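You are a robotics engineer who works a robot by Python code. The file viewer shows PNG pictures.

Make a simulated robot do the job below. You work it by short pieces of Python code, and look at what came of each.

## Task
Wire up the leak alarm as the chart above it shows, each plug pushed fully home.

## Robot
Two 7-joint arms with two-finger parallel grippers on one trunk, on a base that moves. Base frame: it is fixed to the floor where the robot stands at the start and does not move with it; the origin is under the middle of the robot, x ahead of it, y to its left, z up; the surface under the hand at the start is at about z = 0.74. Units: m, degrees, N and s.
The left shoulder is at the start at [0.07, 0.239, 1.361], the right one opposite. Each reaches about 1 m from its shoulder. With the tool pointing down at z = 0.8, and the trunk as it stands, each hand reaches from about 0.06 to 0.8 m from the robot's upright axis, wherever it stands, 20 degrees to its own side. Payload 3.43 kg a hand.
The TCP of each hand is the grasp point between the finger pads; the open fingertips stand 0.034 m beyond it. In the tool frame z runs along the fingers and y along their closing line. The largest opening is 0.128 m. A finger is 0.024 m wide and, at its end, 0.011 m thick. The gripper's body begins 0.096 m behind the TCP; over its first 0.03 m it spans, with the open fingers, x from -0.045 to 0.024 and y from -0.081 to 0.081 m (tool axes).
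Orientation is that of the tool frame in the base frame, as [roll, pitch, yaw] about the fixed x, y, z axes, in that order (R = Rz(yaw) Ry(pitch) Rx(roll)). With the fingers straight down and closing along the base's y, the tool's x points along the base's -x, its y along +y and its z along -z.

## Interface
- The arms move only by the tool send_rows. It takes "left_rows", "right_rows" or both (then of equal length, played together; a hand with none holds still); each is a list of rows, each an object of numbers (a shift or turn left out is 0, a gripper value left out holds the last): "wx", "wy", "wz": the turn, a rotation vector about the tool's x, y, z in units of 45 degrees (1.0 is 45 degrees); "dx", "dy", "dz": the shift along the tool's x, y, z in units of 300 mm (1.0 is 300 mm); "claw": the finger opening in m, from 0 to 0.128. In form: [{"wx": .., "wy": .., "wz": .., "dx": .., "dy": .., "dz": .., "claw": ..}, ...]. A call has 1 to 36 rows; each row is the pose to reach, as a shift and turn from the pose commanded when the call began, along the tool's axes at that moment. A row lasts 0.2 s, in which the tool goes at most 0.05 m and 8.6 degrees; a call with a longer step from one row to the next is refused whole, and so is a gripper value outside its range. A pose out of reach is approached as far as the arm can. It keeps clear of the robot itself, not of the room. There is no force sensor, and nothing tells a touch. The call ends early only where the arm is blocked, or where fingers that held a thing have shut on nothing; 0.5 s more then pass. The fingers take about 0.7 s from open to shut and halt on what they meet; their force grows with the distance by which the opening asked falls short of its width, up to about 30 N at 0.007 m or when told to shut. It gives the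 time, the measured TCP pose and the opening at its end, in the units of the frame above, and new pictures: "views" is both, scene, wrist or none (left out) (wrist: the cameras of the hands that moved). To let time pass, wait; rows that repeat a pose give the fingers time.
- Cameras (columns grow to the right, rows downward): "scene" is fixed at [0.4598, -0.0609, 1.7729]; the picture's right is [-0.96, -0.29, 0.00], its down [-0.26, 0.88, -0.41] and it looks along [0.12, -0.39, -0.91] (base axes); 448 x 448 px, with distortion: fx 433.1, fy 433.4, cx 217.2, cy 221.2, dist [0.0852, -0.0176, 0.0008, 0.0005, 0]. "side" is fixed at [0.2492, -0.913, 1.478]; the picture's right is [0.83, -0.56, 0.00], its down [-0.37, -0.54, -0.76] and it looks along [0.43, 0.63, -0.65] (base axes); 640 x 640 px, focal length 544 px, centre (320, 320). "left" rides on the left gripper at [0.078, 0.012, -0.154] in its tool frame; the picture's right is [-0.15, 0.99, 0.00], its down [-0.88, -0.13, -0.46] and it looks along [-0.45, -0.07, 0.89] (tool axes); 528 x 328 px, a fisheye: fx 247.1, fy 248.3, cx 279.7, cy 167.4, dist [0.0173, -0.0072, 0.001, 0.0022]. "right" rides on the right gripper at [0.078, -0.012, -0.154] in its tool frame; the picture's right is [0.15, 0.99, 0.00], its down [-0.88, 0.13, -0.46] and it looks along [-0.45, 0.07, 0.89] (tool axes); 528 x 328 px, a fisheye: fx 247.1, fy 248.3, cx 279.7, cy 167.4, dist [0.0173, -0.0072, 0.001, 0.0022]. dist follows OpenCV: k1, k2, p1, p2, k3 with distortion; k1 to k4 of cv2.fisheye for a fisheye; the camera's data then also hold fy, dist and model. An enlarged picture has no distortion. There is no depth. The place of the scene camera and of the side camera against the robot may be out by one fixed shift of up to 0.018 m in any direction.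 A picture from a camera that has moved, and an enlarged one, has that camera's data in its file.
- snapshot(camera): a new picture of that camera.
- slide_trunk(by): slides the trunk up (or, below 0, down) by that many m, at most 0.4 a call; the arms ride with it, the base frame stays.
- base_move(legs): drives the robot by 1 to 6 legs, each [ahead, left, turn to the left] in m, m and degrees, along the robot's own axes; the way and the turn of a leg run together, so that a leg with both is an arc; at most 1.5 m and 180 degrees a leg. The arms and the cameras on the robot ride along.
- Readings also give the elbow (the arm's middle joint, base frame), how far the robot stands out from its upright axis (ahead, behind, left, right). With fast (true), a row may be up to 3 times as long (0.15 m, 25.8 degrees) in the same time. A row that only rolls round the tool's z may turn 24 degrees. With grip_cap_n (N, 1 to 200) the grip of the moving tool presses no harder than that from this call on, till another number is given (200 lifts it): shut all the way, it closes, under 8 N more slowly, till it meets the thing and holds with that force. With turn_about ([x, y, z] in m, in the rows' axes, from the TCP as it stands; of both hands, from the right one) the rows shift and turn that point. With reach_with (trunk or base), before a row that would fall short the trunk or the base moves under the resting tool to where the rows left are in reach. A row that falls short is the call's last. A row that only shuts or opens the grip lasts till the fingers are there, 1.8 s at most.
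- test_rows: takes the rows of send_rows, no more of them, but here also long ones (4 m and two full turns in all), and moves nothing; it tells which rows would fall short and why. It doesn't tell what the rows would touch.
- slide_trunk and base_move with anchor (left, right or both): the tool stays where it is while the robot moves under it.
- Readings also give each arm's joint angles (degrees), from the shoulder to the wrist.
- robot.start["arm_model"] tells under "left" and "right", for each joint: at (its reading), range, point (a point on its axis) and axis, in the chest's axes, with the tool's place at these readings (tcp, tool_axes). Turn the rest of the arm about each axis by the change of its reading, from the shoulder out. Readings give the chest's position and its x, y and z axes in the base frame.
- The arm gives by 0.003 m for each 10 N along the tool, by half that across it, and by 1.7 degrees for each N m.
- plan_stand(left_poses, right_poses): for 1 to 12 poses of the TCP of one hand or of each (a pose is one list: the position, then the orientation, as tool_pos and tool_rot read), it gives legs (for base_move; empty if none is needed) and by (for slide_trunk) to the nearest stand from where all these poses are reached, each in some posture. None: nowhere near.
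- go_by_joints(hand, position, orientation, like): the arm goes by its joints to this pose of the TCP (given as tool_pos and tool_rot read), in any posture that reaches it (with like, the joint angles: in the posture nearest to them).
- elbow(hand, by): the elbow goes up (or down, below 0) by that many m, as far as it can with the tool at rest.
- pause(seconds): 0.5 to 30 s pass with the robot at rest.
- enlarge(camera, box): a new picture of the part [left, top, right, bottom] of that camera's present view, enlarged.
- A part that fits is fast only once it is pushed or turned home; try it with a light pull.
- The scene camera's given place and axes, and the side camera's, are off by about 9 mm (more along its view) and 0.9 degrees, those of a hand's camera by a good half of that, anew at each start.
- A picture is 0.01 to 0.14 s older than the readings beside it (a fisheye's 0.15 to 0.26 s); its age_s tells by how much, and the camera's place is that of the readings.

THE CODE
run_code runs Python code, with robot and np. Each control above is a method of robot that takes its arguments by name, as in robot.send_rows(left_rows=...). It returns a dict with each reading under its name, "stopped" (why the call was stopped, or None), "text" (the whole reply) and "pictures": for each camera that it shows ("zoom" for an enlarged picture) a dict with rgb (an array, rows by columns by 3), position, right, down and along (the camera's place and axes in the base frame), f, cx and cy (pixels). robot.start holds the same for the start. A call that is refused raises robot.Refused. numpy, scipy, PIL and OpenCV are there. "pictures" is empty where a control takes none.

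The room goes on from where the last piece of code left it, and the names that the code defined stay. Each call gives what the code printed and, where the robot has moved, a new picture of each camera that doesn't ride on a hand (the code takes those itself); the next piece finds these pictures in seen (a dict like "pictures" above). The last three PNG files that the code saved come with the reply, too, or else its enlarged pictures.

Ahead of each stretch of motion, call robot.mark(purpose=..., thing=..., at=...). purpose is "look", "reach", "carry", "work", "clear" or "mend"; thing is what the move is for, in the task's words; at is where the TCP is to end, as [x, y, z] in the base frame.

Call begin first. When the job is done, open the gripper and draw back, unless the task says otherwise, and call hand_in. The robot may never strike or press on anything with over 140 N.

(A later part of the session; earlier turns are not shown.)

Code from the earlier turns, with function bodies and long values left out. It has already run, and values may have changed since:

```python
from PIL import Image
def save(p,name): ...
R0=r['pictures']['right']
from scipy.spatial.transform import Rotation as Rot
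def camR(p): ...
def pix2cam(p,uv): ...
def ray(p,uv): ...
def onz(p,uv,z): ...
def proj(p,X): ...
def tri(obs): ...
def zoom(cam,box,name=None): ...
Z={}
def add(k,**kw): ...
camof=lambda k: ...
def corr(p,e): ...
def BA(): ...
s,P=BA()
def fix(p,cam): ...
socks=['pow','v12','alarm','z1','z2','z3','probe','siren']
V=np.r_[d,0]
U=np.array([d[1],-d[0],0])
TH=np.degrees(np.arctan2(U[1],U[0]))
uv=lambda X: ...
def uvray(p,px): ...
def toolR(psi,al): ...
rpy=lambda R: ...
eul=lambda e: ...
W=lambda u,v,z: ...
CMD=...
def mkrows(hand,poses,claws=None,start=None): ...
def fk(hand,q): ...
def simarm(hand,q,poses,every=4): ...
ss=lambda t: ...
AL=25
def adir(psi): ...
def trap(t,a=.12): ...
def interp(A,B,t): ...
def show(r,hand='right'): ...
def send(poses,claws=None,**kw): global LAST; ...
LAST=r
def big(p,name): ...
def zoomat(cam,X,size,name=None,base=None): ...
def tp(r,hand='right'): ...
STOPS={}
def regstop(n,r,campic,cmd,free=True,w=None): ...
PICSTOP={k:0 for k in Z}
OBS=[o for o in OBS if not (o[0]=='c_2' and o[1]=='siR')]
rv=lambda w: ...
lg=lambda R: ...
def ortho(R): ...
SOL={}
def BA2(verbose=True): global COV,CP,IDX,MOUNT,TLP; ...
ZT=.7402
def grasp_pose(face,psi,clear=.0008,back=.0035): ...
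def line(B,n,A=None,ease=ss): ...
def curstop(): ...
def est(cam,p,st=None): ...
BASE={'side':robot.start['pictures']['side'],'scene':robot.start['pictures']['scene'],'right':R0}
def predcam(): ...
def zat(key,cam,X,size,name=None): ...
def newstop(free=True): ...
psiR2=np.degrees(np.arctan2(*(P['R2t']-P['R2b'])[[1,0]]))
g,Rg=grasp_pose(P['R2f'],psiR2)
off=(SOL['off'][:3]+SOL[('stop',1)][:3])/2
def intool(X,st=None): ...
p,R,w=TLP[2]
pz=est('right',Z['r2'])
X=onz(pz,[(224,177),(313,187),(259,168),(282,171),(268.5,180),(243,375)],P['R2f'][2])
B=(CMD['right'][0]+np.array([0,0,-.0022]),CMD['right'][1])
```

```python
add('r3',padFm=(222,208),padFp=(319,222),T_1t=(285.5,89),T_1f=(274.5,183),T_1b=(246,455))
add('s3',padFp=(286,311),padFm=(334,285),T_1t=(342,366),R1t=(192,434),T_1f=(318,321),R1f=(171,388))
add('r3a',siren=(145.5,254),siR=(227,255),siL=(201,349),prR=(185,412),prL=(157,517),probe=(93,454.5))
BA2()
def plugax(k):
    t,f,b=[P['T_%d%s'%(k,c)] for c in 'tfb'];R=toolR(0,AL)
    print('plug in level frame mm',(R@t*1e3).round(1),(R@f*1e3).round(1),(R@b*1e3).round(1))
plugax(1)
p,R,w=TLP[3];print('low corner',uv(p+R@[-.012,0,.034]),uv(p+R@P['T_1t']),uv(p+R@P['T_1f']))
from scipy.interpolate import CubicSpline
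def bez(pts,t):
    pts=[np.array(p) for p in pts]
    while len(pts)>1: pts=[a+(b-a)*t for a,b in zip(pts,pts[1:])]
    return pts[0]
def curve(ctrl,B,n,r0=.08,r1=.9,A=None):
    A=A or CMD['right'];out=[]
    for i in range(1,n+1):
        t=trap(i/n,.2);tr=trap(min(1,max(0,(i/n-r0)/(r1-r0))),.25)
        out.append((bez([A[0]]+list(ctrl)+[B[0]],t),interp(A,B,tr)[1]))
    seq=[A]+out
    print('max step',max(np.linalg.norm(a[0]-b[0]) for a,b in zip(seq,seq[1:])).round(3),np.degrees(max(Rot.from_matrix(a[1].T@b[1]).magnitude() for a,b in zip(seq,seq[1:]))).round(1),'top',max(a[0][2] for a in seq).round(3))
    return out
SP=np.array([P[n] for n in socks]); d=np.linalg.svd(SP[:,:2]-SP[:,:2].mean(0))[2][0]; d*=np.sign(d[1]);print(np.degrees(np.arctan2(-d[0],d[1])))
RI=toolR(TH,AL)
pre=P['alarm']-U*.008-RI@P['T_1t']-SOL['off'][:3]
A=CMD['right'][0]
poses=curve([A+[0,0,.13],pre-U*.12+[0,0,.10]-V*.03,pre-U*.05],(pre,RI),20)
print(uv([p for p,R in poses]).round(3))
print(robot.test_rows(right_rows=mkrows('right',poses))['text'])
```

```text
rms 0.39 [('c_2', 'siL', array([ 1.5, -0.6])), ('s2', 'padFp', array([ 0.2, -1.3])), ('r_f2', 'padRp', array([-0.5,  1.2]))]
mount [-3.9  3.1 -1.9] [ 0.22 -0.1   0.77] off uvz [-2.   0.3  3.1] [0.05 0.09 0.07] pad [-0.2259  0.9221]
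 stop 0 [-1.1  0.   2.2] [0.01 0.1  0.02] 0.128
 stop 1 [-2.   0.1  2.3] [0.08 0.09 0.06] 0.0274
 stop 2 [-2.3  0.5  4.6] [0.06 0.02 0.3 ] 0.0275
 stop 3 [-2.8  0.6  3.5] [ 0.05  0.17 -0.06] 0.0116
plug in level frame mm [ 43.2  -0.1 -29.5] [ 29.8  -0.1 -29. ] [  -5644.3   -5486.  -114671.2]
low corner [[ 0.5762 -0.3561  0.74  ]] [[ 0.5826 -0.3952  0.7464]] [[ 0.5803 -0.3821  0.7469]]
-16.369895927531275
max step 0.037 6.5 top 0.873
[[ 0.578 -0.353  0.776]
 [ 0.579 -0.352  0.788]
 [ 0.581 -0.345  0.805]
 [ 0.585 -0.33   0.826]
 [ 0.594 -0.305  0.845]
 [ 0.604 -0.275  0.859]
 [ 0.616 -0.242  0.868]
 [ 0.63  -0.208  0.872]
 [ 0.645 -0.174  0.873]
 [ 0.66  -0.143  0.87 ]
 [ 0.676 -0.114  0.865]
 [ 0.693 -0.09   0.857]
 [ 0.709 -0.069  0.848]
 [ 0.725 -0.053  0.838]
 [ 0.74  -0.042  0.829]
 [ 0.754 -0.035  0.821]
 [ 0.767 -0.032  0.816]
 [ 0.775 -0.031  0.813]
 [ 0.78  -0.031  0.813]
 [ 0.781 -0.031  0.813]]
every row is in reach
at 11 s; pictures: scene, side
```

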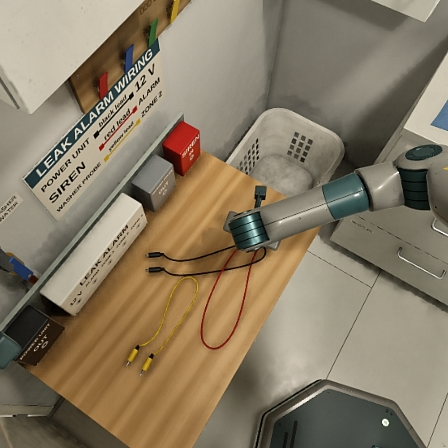

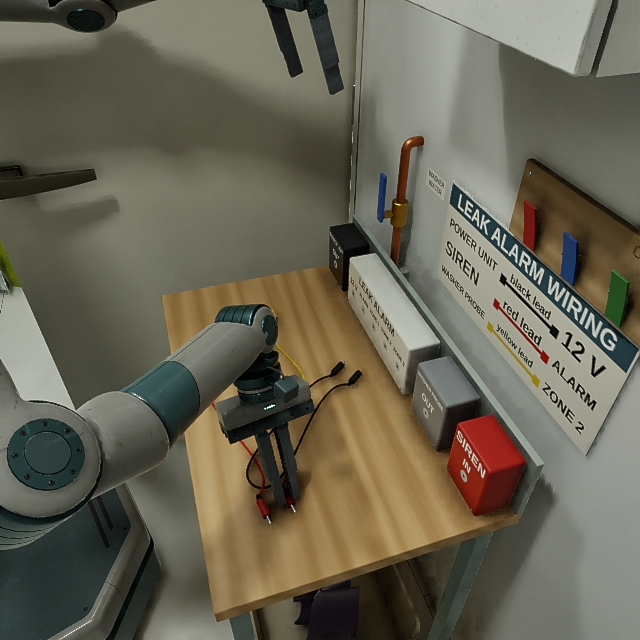

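```python
OBS=[o for o in OBS if o[1]!='T_1b'];SOL.pop(('pt','T_1b'))
def mark(purpose,thing,at): robot.mark(purpose=purpose,thing=thing,at=[float(v) for v in np.array(at)+SOL['off'][:3]])
mark('carry','red plug to the ALARM socket',pre)
send(poses)
pic=newstop()
zat('r4','right',P['alarm']-U*.025,88,'a.png');zat('s4','side',P['alarm']-V*.02,106,'b.png');big(pic,'c.png')
```

```text
t 15.1 stopped None | uvz [ 0.7793 -0.0303  0.8155] err mm [-1.9  0.5  2.7] rot err [ 0.09  0.3  -0.17] w 0.0116
   q [51.7, 28.8, -73.9, 72.8, -144.2, 65.3, 67.0] elbow [ 0.483 -0.294  1.125] chest [0.0064, -0.0022, 1.3591] [0.0014, 0.0015, -0.1]
stop 4
at 15 s; pictures: scene, side, a.png, b.png, c.png
```

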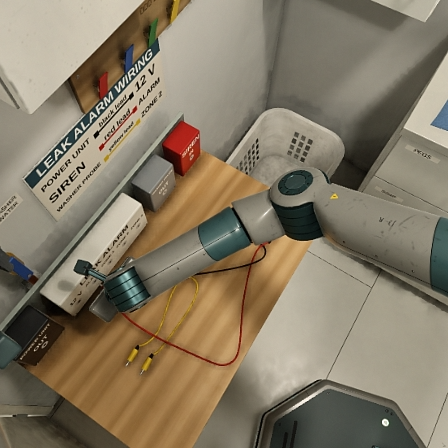

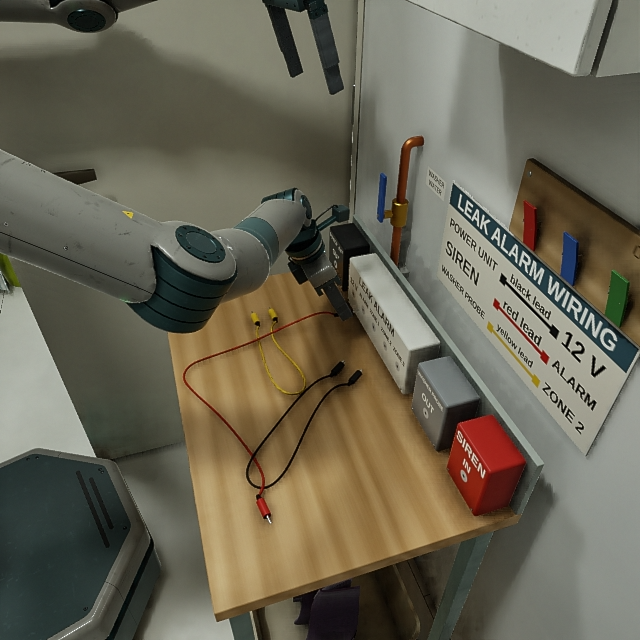

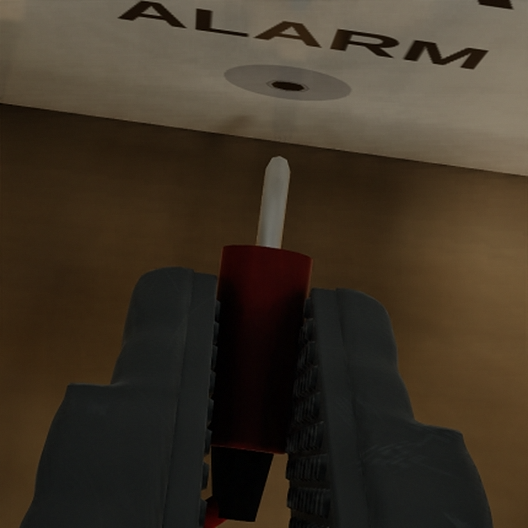

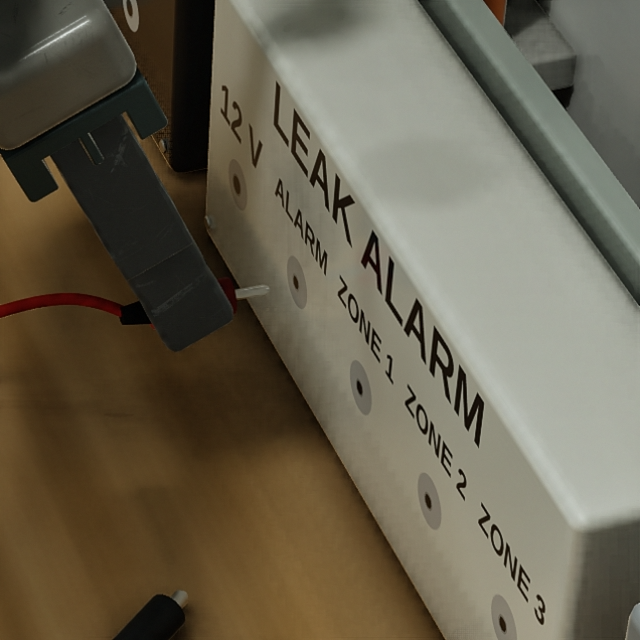

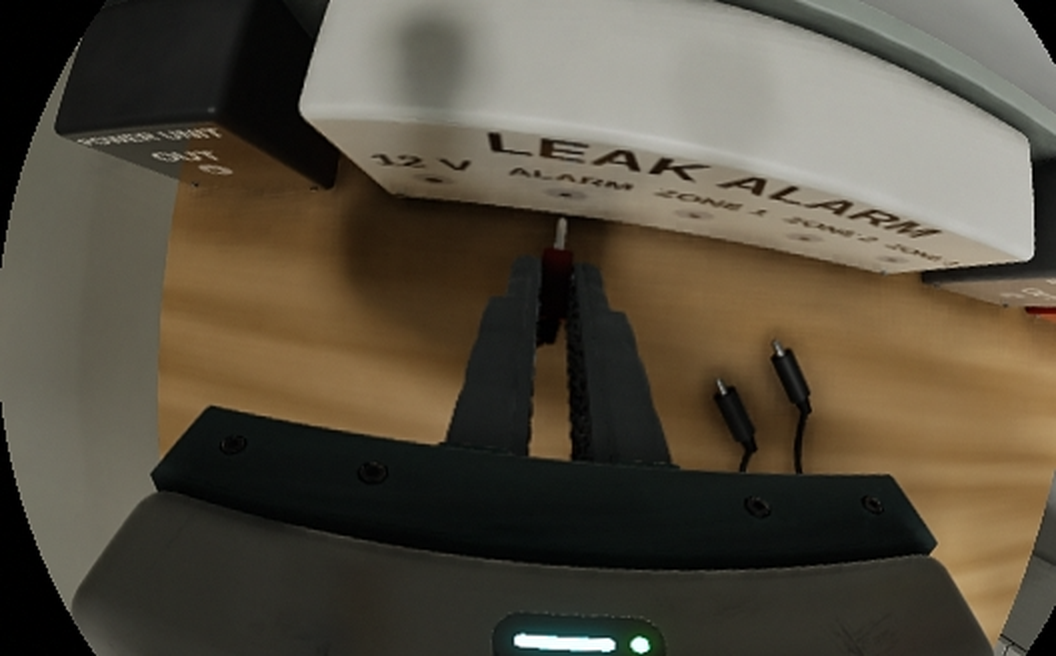

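```python
from PIL import ImageDraw
def crop(key,c,half,name,gain=1.0,marks=None):
    im=Z[key]['rgb'];k=800//(2*half);x0,y0=int(c[0]-half),int(c[1]-half)
    a=Image.fromarray((255*(im/255.)**(1/gain)).astype(np.uint8)).crop((x0,y0,x0+2*half,y0+2*half)).resize((2*half*k,2*half*k),Image.BICUBIC)
    d=ImageDraw.Draw(a);st=10 if half<=60 else 20
    for x in range((x0//st+1)*st,x0+2*half,st): X=(x-x0)*k;d.line([X,0,X,8],fill=(0,255,255));d.text((X-8,10),str(x),fill=(0,255,255))
    for y in range((y0//st+1)*st,y0+2*half,st): Y=(y-y0)*k;d.line([0,Y,8,Y],fill=(0,255,255));d.text((10,Y-5),str(y),fill=(0,255,255))
    if marks is not None:
        for m in marks: X,Y=(m[0]-x0)*k,(m[1]-y0)*k;d.ellipse([X-1.5,Y-1.5,X+1.5,Y+1.5],fill=(0,255,0))
    a.save(name);print(key,'origin',x0,y0,'scale',k)
crop('s4',(265,290),50,'a.png')
zat('r4a','right',(P['pow']+P['v12'])/2,130,'b.png');zat('r4b','right',(P['z2']+P['Blt'])/2-U*.012,120,'c.png');
```

```text
s4 origin 215 240 scale 8
at 15 s; pictures: a.png, b.png, c.png
```

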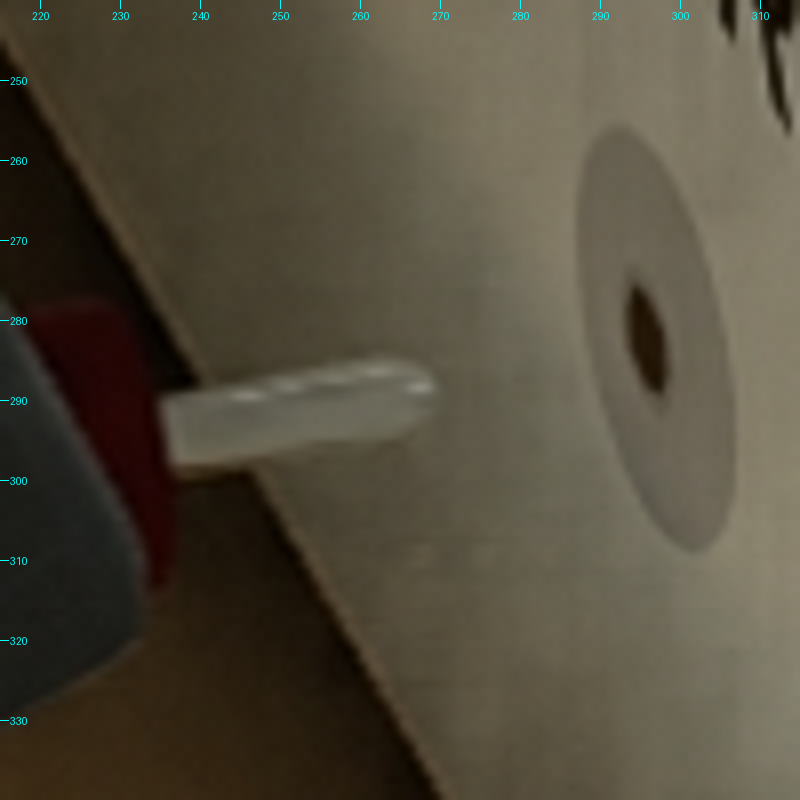

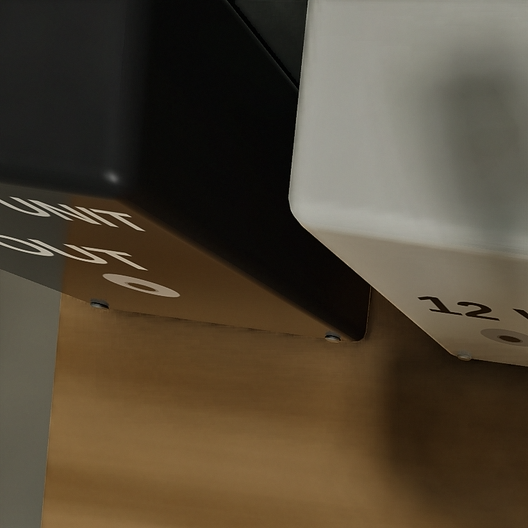

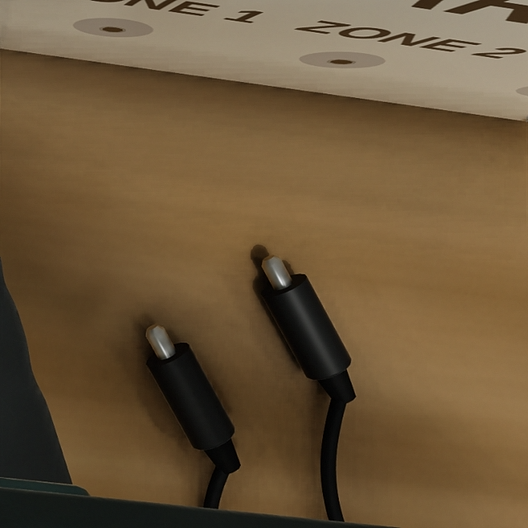

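```python
add('s4',T_1t=(269,288.7),alarm=(295.8,282.5),v12=(237,184),z1=(359.5,387),z2=(428,500.5),z3=(502,623),T_1b=(122,315))
add('r4',T_1t=(279,156),T_1f=(268,249),alarm=(288,86.5),padFm=(216,275),padFp=(312,288),T_1b=(240,520))
add('r4a',pow=(142,287.5),v12=(510,339),powL=(99,304),powR=(333,338),almL=(464,357))
add('r4b',z1=(113,29.5),z2=(342,62),Blt=(153,327),Brt=(268,257))
BA2();plugax(1)
def offs(k,sock):
    p,R,w=TLP[curstop()];e=uv(P[sock]-(p+R@P['T_%dt'%k]))[0];print('socket - tip uvz mm',(e*1e3).round(2));return e
e=offs(1,'alarm')
def direct(rk,sk,tip_r,tip_s,sock_r,sock_s):
    a,b=est('right',Z[rk]),est('side',Z[sk]);t,r1=tri([(a,tip_r),(b,tip_s)]);s_,r2=tri([(a,sock_r),(b,sock_s)])
    print('direct',(uv(s_-t)[0]*1e3).round(2),r1,r2)
direct('r4','s4',(279,156),(269,288.7),(288,86.5),(295.8,282.5))
for n in socks: print(n,uv(P[n])[0])
```

```text
rms 0.41 [('c_2', 'siL', array([ 1.4, -0.6])), ('s2', 'padFp', array([ 0.1, -1.3])), ('c_2', 'alarm', array([-1.2,  0.7]))]
mount [-3.4  3.1 -2.1] [ 0.12 -0.12  0.81] off uvz [-2.3  0.2  3.1] [0.05 0.13 0.02] pad [-0.2078  0.9652]
 stop 0 [-1.3 -0.1  2.1] [0.01 0.12 0.  ] 0.1281
 stop 1 [-2.  -0.   2.3] [0.08 0.09 0.03] 0.0274
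 stop 2 [-2.3  0.5  4.5] [0.06 0.03 0.28] 0.0275
 stop 3 [-2.9  0.6  3.4] [ 0.05  0.18 -0.08] 0.0116
 stop 4 [-2.8  0.3  3. ] [ 0.08  0.28 -0.12] 0.0116
plug in level frame mm [ 43.3  -0.1 -29.4] [ 29.9  -0.1 -28.9] [ -8.6  -0.6 -27.3]
socket - tip uvz mm [ 9.78 -0.06  0.42]
direct [ 9.68 -0.07  0.31] [0.0001, 0.0001] [0.0, 0.0]
pow [0.8322 0.1381 0.7869]
v12 [0.8315 0.0253 0.7871]
alarm [ 0.8313 -0.0307  0.7866]
z1 [ 0.8312 -0.0867  0.7864]
z2 [ 0.831  -0.1427  0.7861]
z3 [ 0.8308 -0.1987  0.786 ]
probe [ 0.8309 -0.312   0.7849]
siren [ 0.83   -0.4377  0.785 ]
at 15 s; pictures: none, as the robot has not moved
```

```python
def insert_poses(k,e,pin,over,dpitch=0,dyaw=0):
    p0,R0_=CMD['right'];tip=P['T_%dt'%k];t0=p0+R0_@tip
    R1=rv(np.array([0,0,1.])*np.radians(dyaw))@rv(-V*np.radians(dpitch))@R0_
    lat=V*e[1]+np.array([0,0,e[2]]);out=[]
    us=[e[0]*.25,e[0]*.55,e[0]*.85]+list(np.linspace(e[0]+.002,e[0]+pin+over,5))
    for i,u in enumerate(us):
        f=min(1,(i+1)/2);R=interp((p0,R0_),(p0,R1),f)[1];out.append((t0+U*u+lat*f-R@tip,R))
    return out
poses=insert_poses(1,e,.0134,.003,dpitch=1.8)
mark('work','push the red plug home in ALARM',poses[-1][0])
send(poses)
pic=newstop(False)
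zat('r5','right',P['alarm']-U*.015,88,'a.png');zat('s5','side',P['alarm']-V*.02,106,'b.png');crop('s5',(280,290),50,'c.png',1.5)
```

```text
t 17.3 stopped None | uvz [ 0.8018 -0.0306  0.8143] err mm [-4.7  0.2  2.4] rot err [ 0.    0.8  -0.01] w 0.0116
   q [52.7, 27.1, -73.7, 67.6, -144.2, 62.6, 64.5] elbow [ 0.486 -0.283  1.126] chest [0.0072, -0.002, 1.36] [0.0013, 0.0015, -0.1]
stop 5
s5 origin 230 240 scale 8
at 17 s; pictures: scene, side, a.png, b.png, c.png
```

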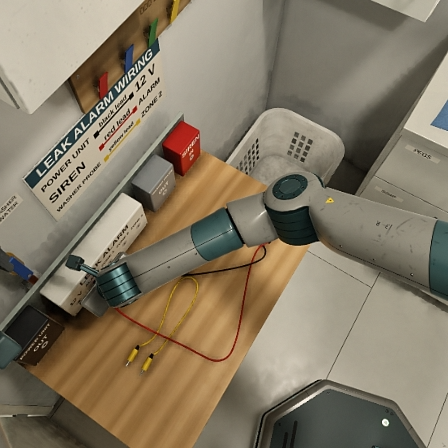

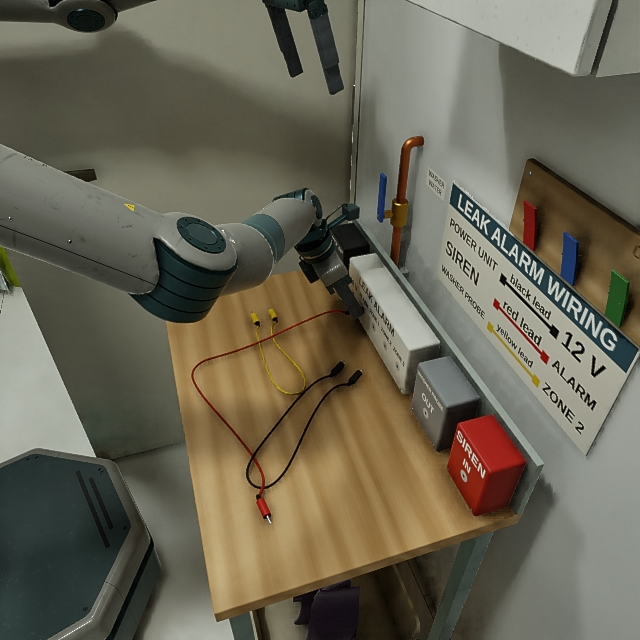

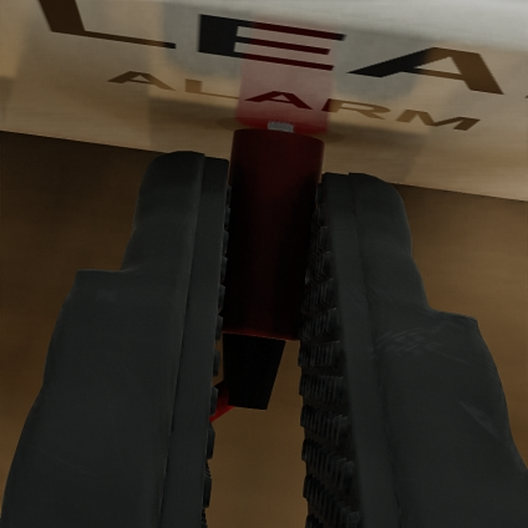

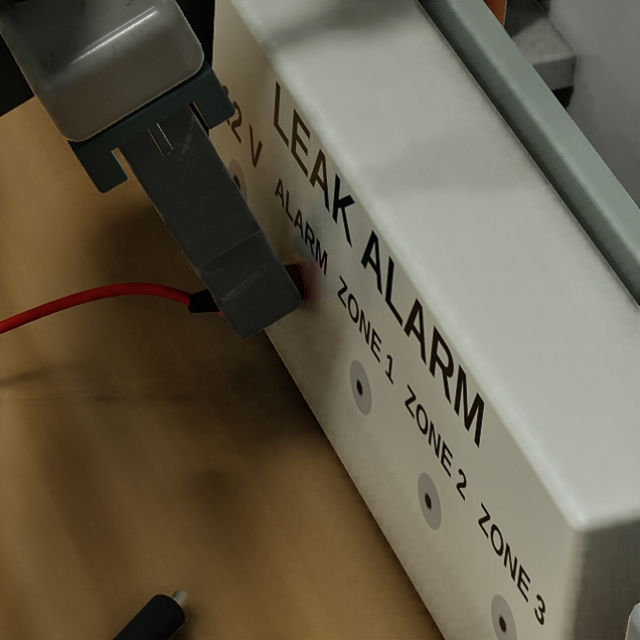

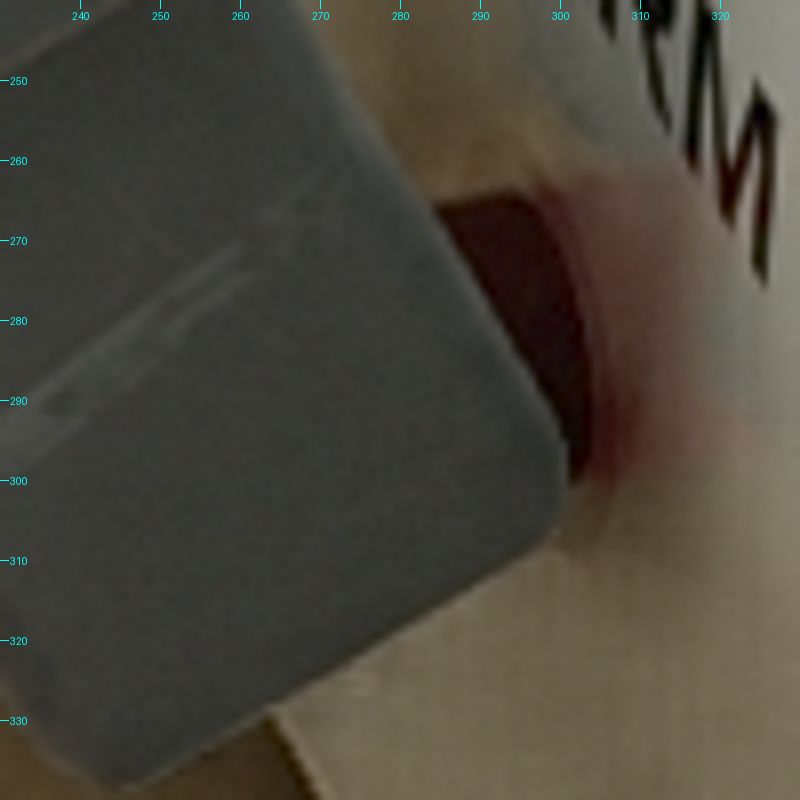

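```python
crop('r5',(278,135),80,'a.png',2.2)
crop('r4',(283,125),80,'b.png',1.8)
zat('r5z','right',P['alarm']-U*.0,30,'c.png');crop('r5z',(264,264),260,'c.png',2)
```

```text
r5 origin 198 55 scale 5
r4 origin 203 45 scale 5
r5z origin 4 4 scale 1
at 17 s; pictures: a.png, b.png, c.png
```

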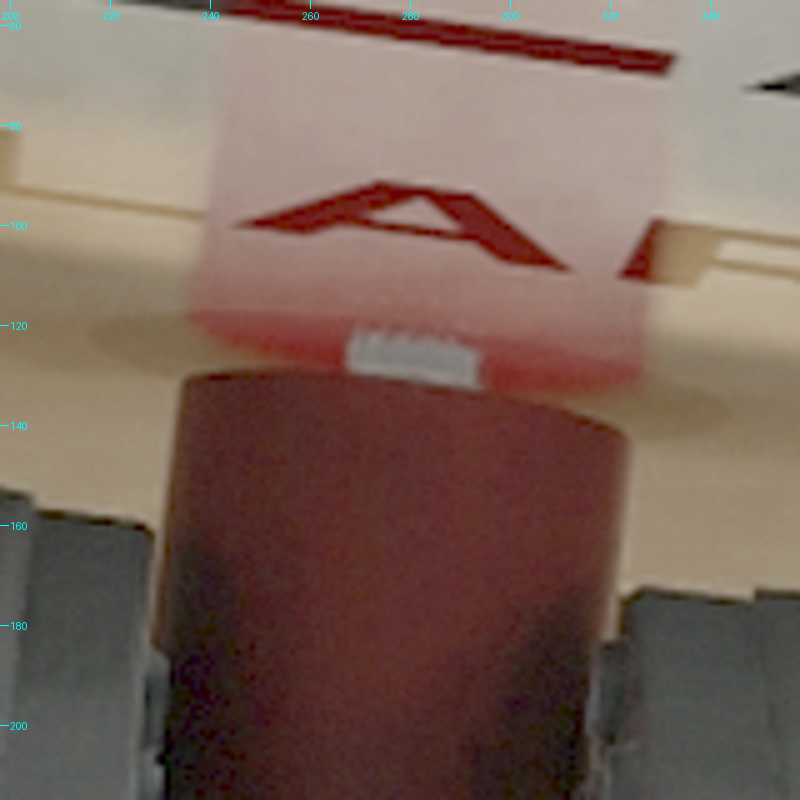

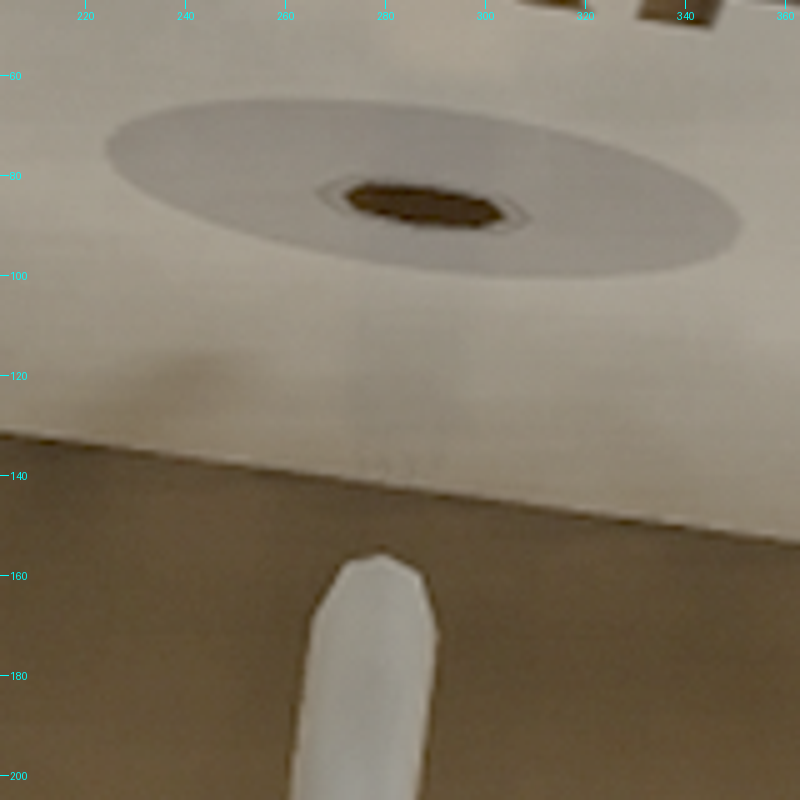

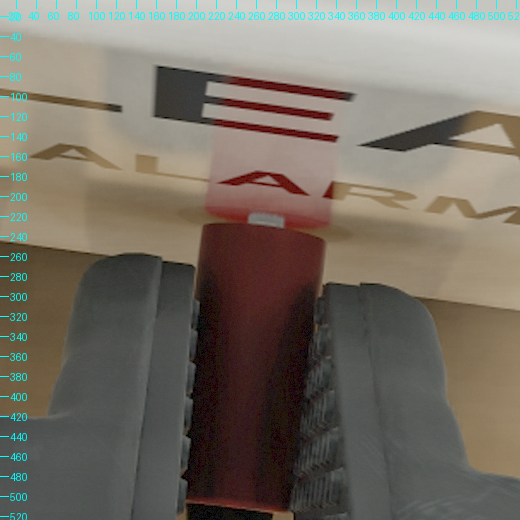

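```python
p0,R0_=CMD['right']
send([(p0+U*.0015,R0_),(p0+U*.003,R0_)])
pic=newstop(False)
zat('r6','right',P['alarm']-U*.012,88,'a.png');zat('s6','side',P['alarm']-V*.02,106);crop('s6',(280,290),50,'c.png',1.5);crop('r6',(278,135),80,'b.png',2.2)
```

```text
t 18.1 stopped None | uvz [ 0.8019 -0.0307  0.8144] err mm [-7.6  0.2  2.5] rot err [-0.09  0.9   0.05] w 0.0116
   q [52.7, 26.9, -73.7, 67.0, -143.9, 62.4, 64.1] elbow [ 0.49  -0.279  1.126] chest [0.0052, -0.0013, 1.36] [0.0013, 0.0015, -0.1]
stop 6
s6 origin 230 240 scale 8
r6 origin 198 55 scale 5
at 18 s; pictures: scene, side, a.png, c.png, b.png
```

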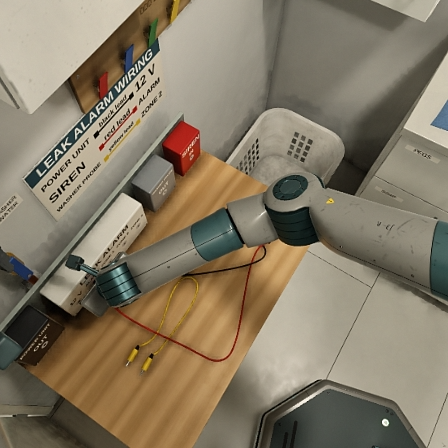

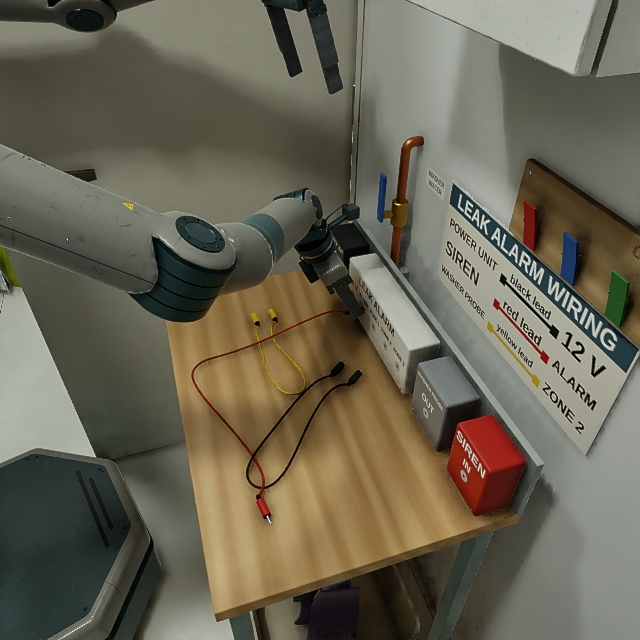

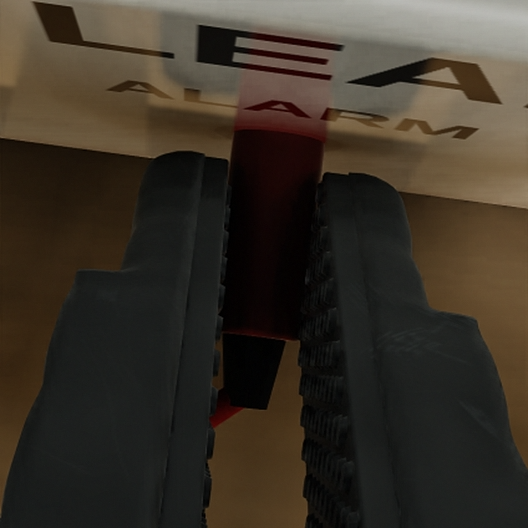

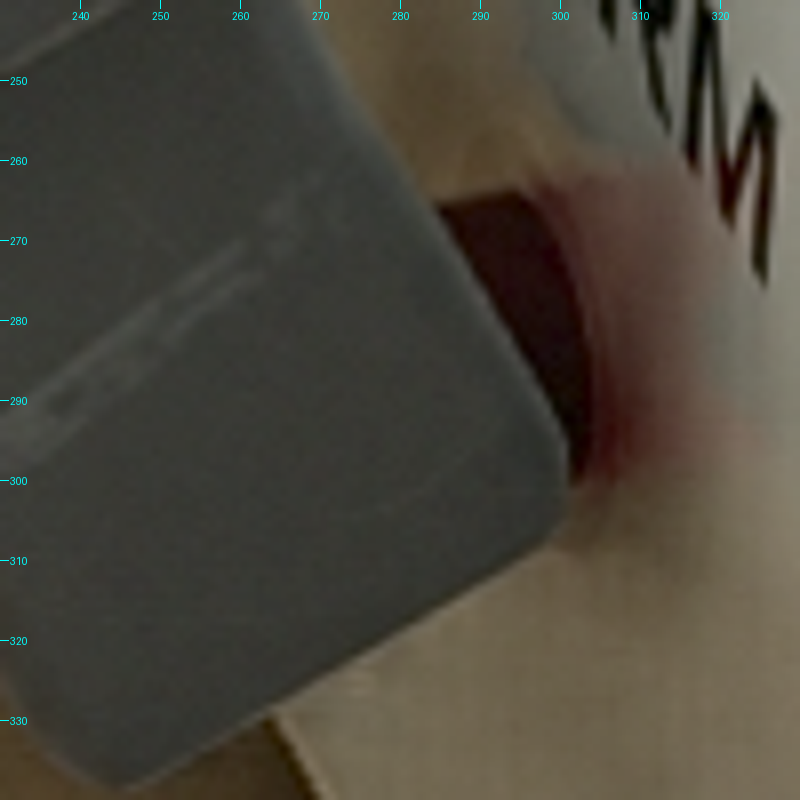

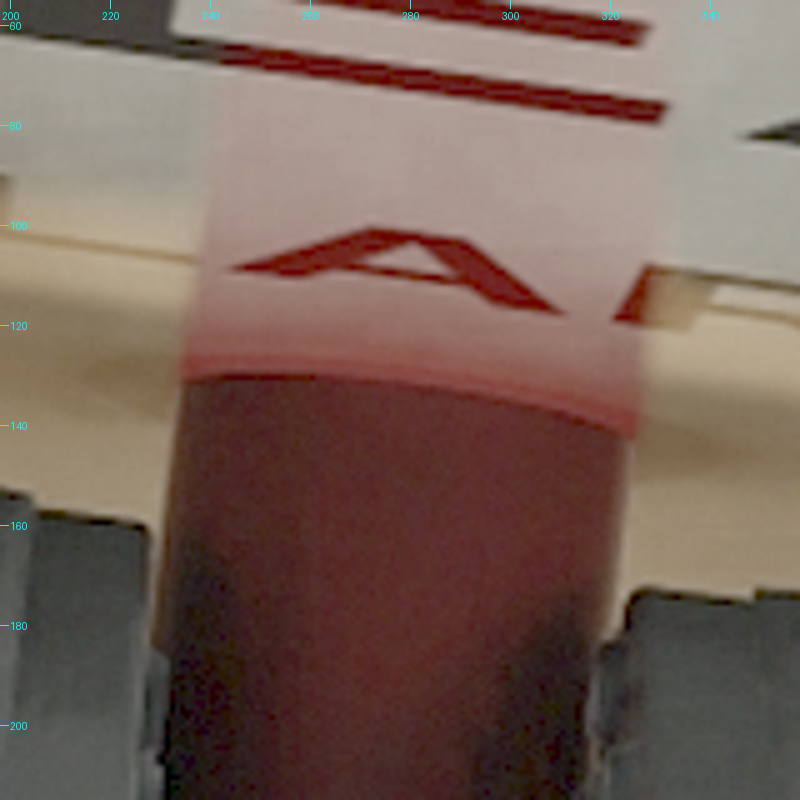

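```python
p0,R0_=CMD['right']
B=(p0-U*.0063,R0_)
mark('work','light pull on the red plug in ALARM',B[0])
send([(p0-U*.004,R0_),B,B])
pic=newstop(False)
zat('r7','right',P['alarm']-U*.018,88,'a.png');zat('s7','side',P['alarm']-V*.02,106);crop('s7',(280,290),50,'c.png',1.5);crop('r7',(278,135),80,'b.png',2.2)
```

```text
t 18.8 stopped None | uvz [ 0.8016 -0.0307  0.814 ] err mm [-1.6  0.2  2.1] rot err [ 0.    0.5  -0.11] w 0.0115
   q [52.5, 27.3, -73.7, 68.2, -144.9, 62.6, 65.2] elbow [ 0.489 -0.282  1.127] chest [0.0075, -0.0015, 1.3588] [0.0016, 0.0015, -0.1]
stop 7
s7 origin 230 240 scale 8
r7 origin 198 55 scale 5
at 19 s; pictures: scene, side, a.png, c.png, b.png
```

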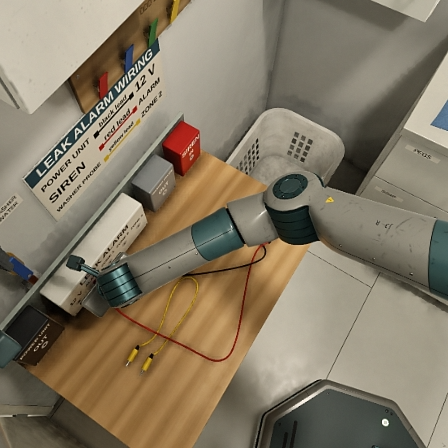

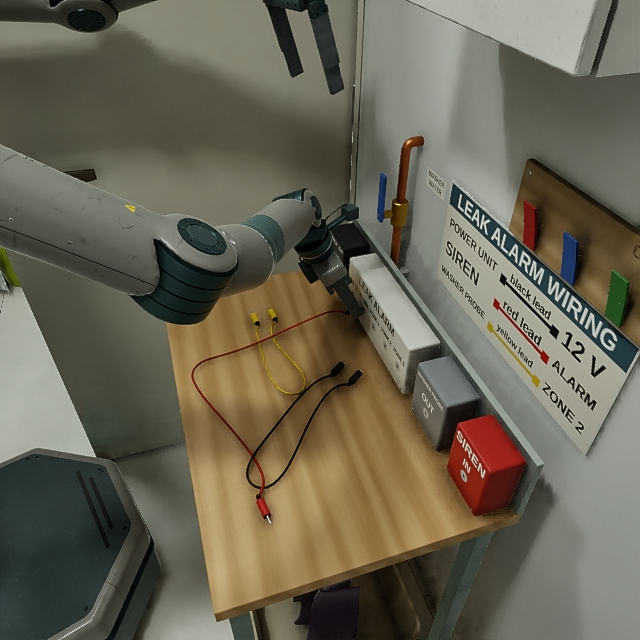

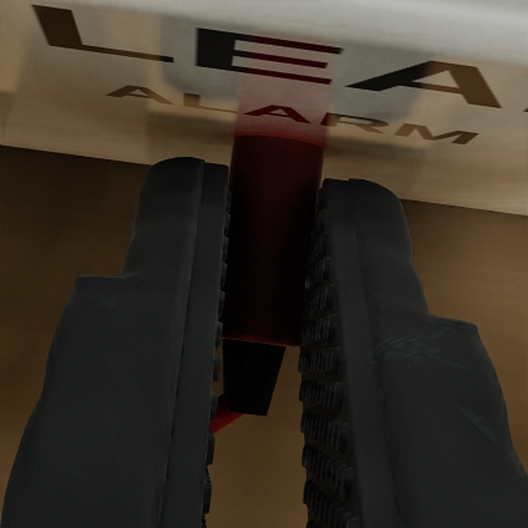

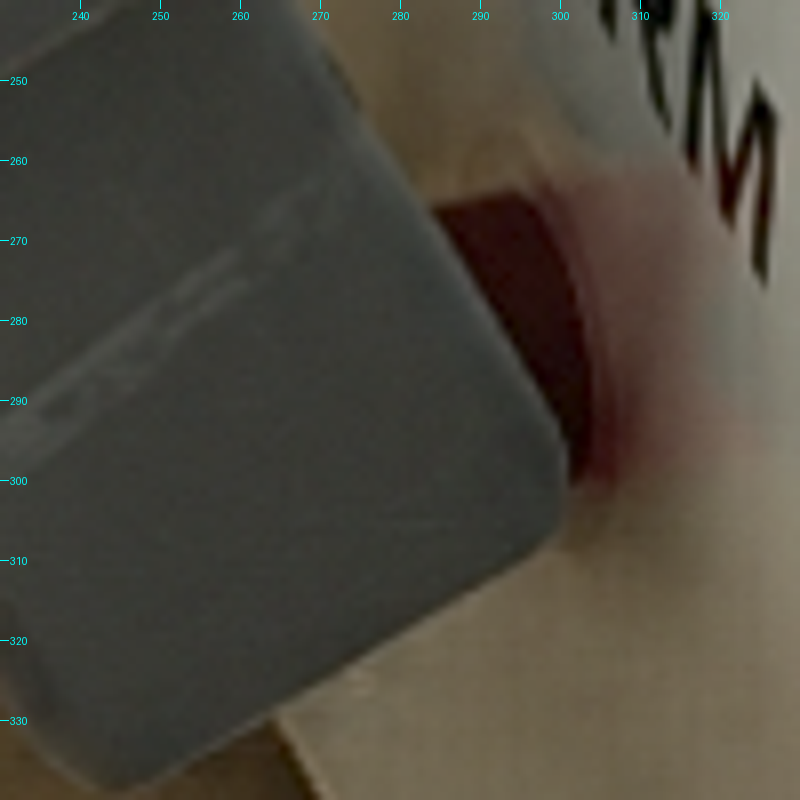

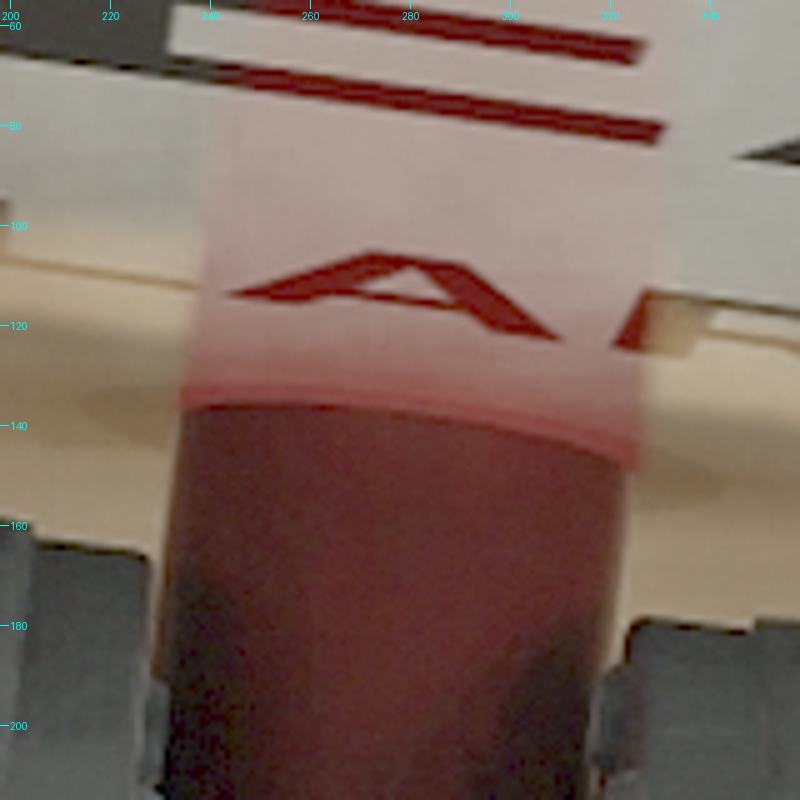

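```python
z=zat('s7b','side',P['R1f'],106,'a.png');m=proj(est('side',z),[P['R1t'],P['R1f'],P['R1b']]);print(m)
crop('s7b',m[1]-[0,30],100,'b.png',1,m)
print(uv([P['R1t'],P['R1f'],P['R1b']]),STOPS[3]['cmd'][0])
```

```text
[[343.1405 367.8156]
 [321.4273 321.6088]
 [261.5969 198.8727]]
s7b origin 221 191 scale 4
[[ 0.5434 -0.4013  0.7462]
 [ 0.5413 -0.388   0.7463]
 [ 0.5352 -0.3502  0.7452]] [ 0.4561 -0.5014  0.7725]
at 19 s; pictures: a.png, b.png
```

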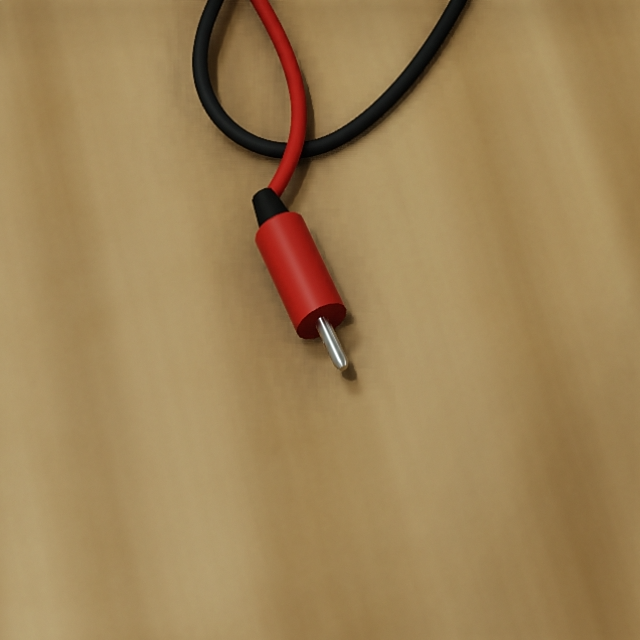

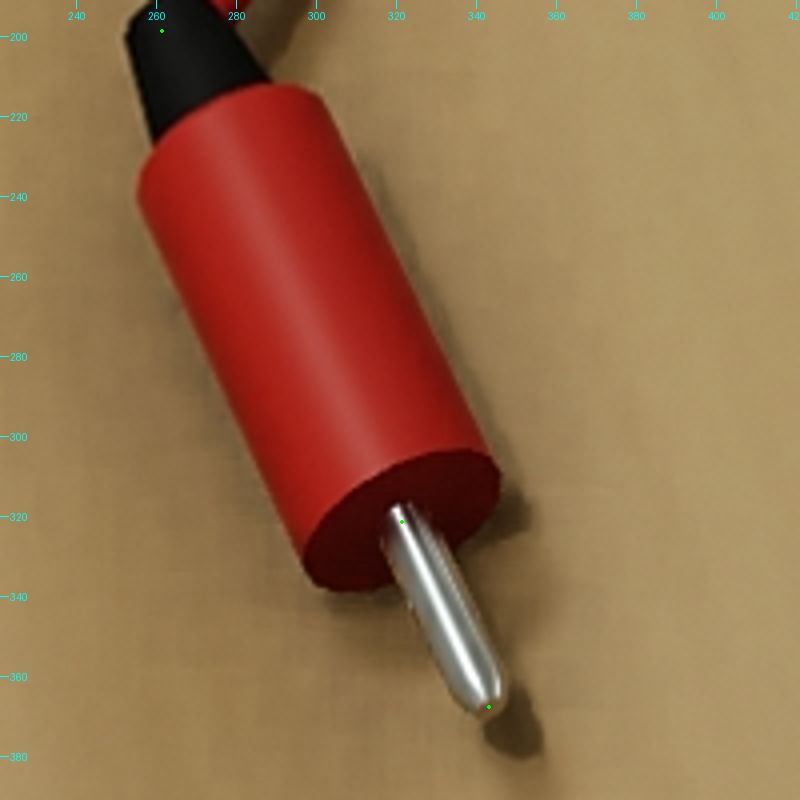

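```python
ZT=.7398
def release(thing,w=.028):
    p0,R0_=CMD['right'];mark('clear',thing,p0);send([(p0,R0_)],[w])
def reach_path(g,Rg,n,h=.11):
    A=CMD['right'][0]
    return curve([A+[0,0,h]-U*.03,g+[0,0,h+.01],g+[0,0,.045]],(g,Rg),n,r0=.1,r1=.85)
psi=np.degrees(np.arctan2(*(P['R1t']-P['R1b'])[[1,0]]));print(psi)
g,Rg=grasp_pose(P['R1f'],psi,clear=.0004);g=g-SOL[('stop',3)][:3];print(g)
poses=reach_path(g,Rg,20);print(uv([p for p,R in poses]).round(3))
t=robot.test_rows(right_rows=mkrows('right',poses))['text'];print(t)
assert t.startswith('every')
release('red plug in ALARM')
mark('reach','second plug of the red lead',g)
send(poses)
pic=newstop(False)
zat('r8','right',P['R1f']-adir(psi)*.012,88,'a.png');zat('s8','side',P['R1f'],106,'b.png');zat('s8b','side',P['alarm']-V*.02,106,'c.png');
```

```text
-97.2220952956734
[ 0.4169 -0.4971  0.7726]
max step 0.046 7.2 top 0.879
[[ 0.802 -0.031  0.815]
 [ 0.798 -0.033  0.825]
 [ 0.789 -0.04   0.839]
 [ 0.772 -0.057  0.855]
 [ 0.748 -0.084  0.867]
 [ 0.722 -0.117  0.875]
 [ 0.693 -0.153  0.879]
 [ 0.665 -0.189  0.879]
 [ 0.639 -0.225  0.875]
 [ 0.614 -0.257  0.869]
 [ 0.593 -0.286  0.86 ]
 [ 0.576 -0.31   0.849]
 [ 0.562 -0.329  0.837]
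 [ 0.552 -0.343  0.824]
 [ 0.545 -0.353  0.811]
 [ 0.541 -0.358  0.797]
 [ 0.54  -0.36   0.786]
 [ 0.54  -0.36   0.778]
 [ 0.54  -0.36   0.774]
 [ 0.54  -0.36   0.773]]
every row is in reach
t 20.0 stopped None | uvz [ 0.8023 -0.0301  0.8145] err mm [-0.9  0.7  2.6] rot err [ 0.09  0.5  -0.06] w 0.0276
   q [52.5, 27.4, -73.6, 68.4, -144.9, 62.7, 65.2] elbow [ 0.489 -0.282  1.127] chest [0.0071, -0.0013, 1.3589] [0.0014, 0.0015, -0.1]
t 24.4 stopped None | uvz [ 0.5363 -0.3621  0.7774] err mm [-3.3 -1.9  4.8] rot err [-0.11  0.07  0.18] w 0.0276
   q [21.9, 57.6, -59.0, 102.9, -145.3, 88.9, 143.1] elbow [ 0.339 -0.514  1.132] chest [0.0051, -0.0028, 1.36] [0.0014, 0.0015, -0.1]
stop 8
at 24 s; pictures: scene, side, a.png, b.png, c.png
```

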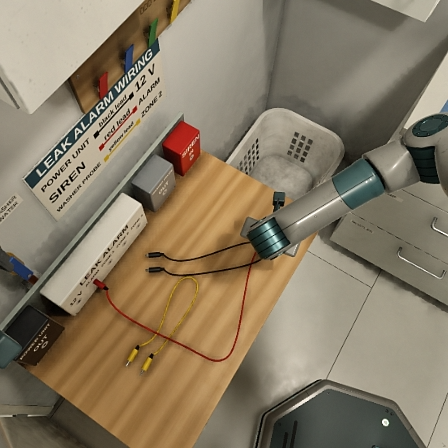

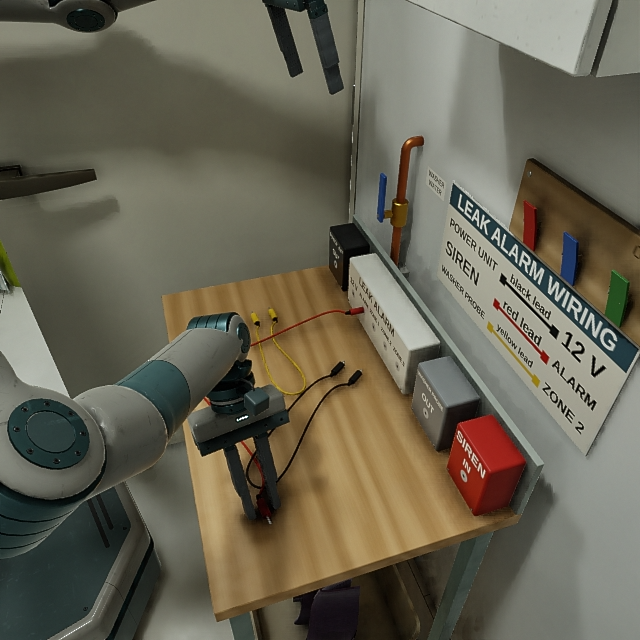

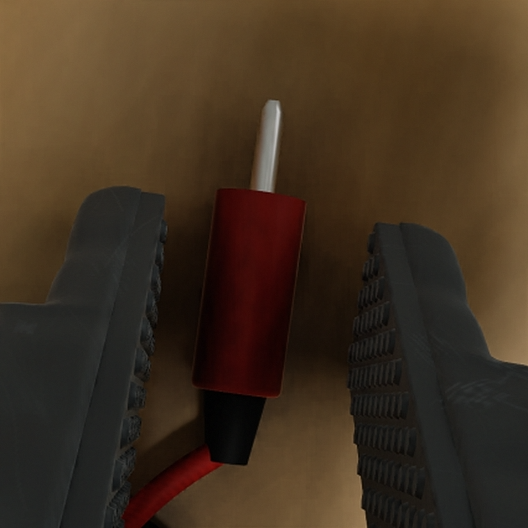

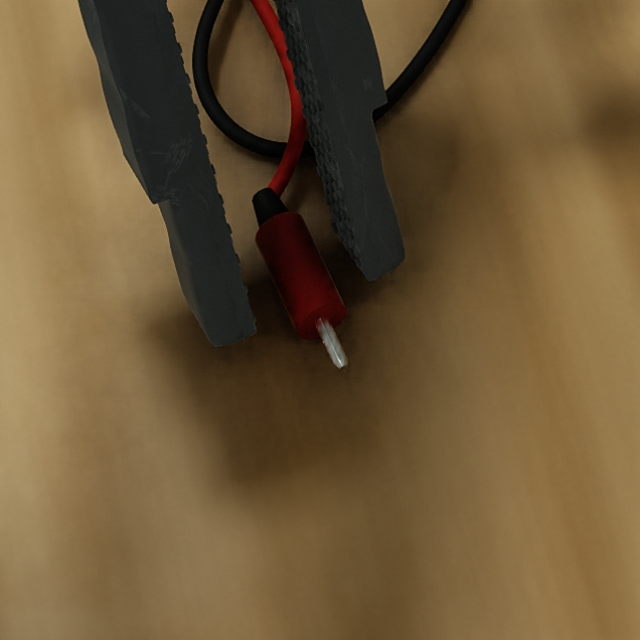

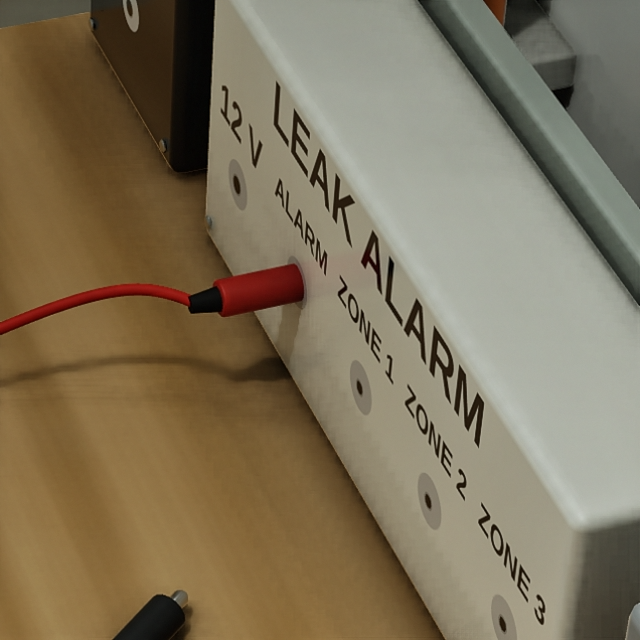

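```python
r=send([CMD['right']],[0.0])
assert .009<r['right_gripper_width']<.0135
pic=newstop(False)
zat('r9','right',P['R1f']-adir(psi)*.012,88,'a.png')
pre=P['siren']-U*.009-RI@P['T_1t']-SOL['off'][:3]
A=CMD['right'][0]
poses=curve([A+[0,0,.08],pre-U*.12+[0,0,.03],pre-U*.05],(pre,RI),16)
print(uv([p for p,R in poses]).round(3))
t=robot.test_rows(right_rows=mkrows('right',poses))['text'];print(t)
```

```text
t 25.0 stopped None | uvz [ 0.5363 -0.3605  0.7768] err mm [-3.4 -0.3  4.2] rot err [-0.13  0.16  0.14] w 0.0115
   q [22.0, 57.5, -59.0, 102.8, -145.3, 89.0, 143.1] elbow [ 0.339 -0.514  1.13 ] chest [0.0052, -0.0028, 1.3601] [0.0014, 0.0015, -0.1]
stop 9
max step 0.026 8.2 top 0.831
[[ 0.54  -0.36   0.776]
 [ 0.541 -0.361  0.787]
 [ 0.547 -0.365  0.802]
 [ 0.561 -0.373  0.815]
 [ 0.579 -0.383  0.824]
 [ 0.6   -0.393  0.829]
 [ 0.623 -0.404  0.831]
 [ 0.647 -0.414  0.831]
 [ 0.671 -0.422  0.828]
 [ 0.695 -0.429  0.824]
 [ 0.717 -0.433  0.82 ]
 [ 0.738 -0.436  0.816]
 [ 0.756 -0.438  0.813]
 [ 0.77  -0.438  0.812]
 [ 0.777 -0.438  0.811]
 [ 0.78  -0.438  0.811]]
every row is in reach
at 25 s; pictures: scene, side, a.png
```

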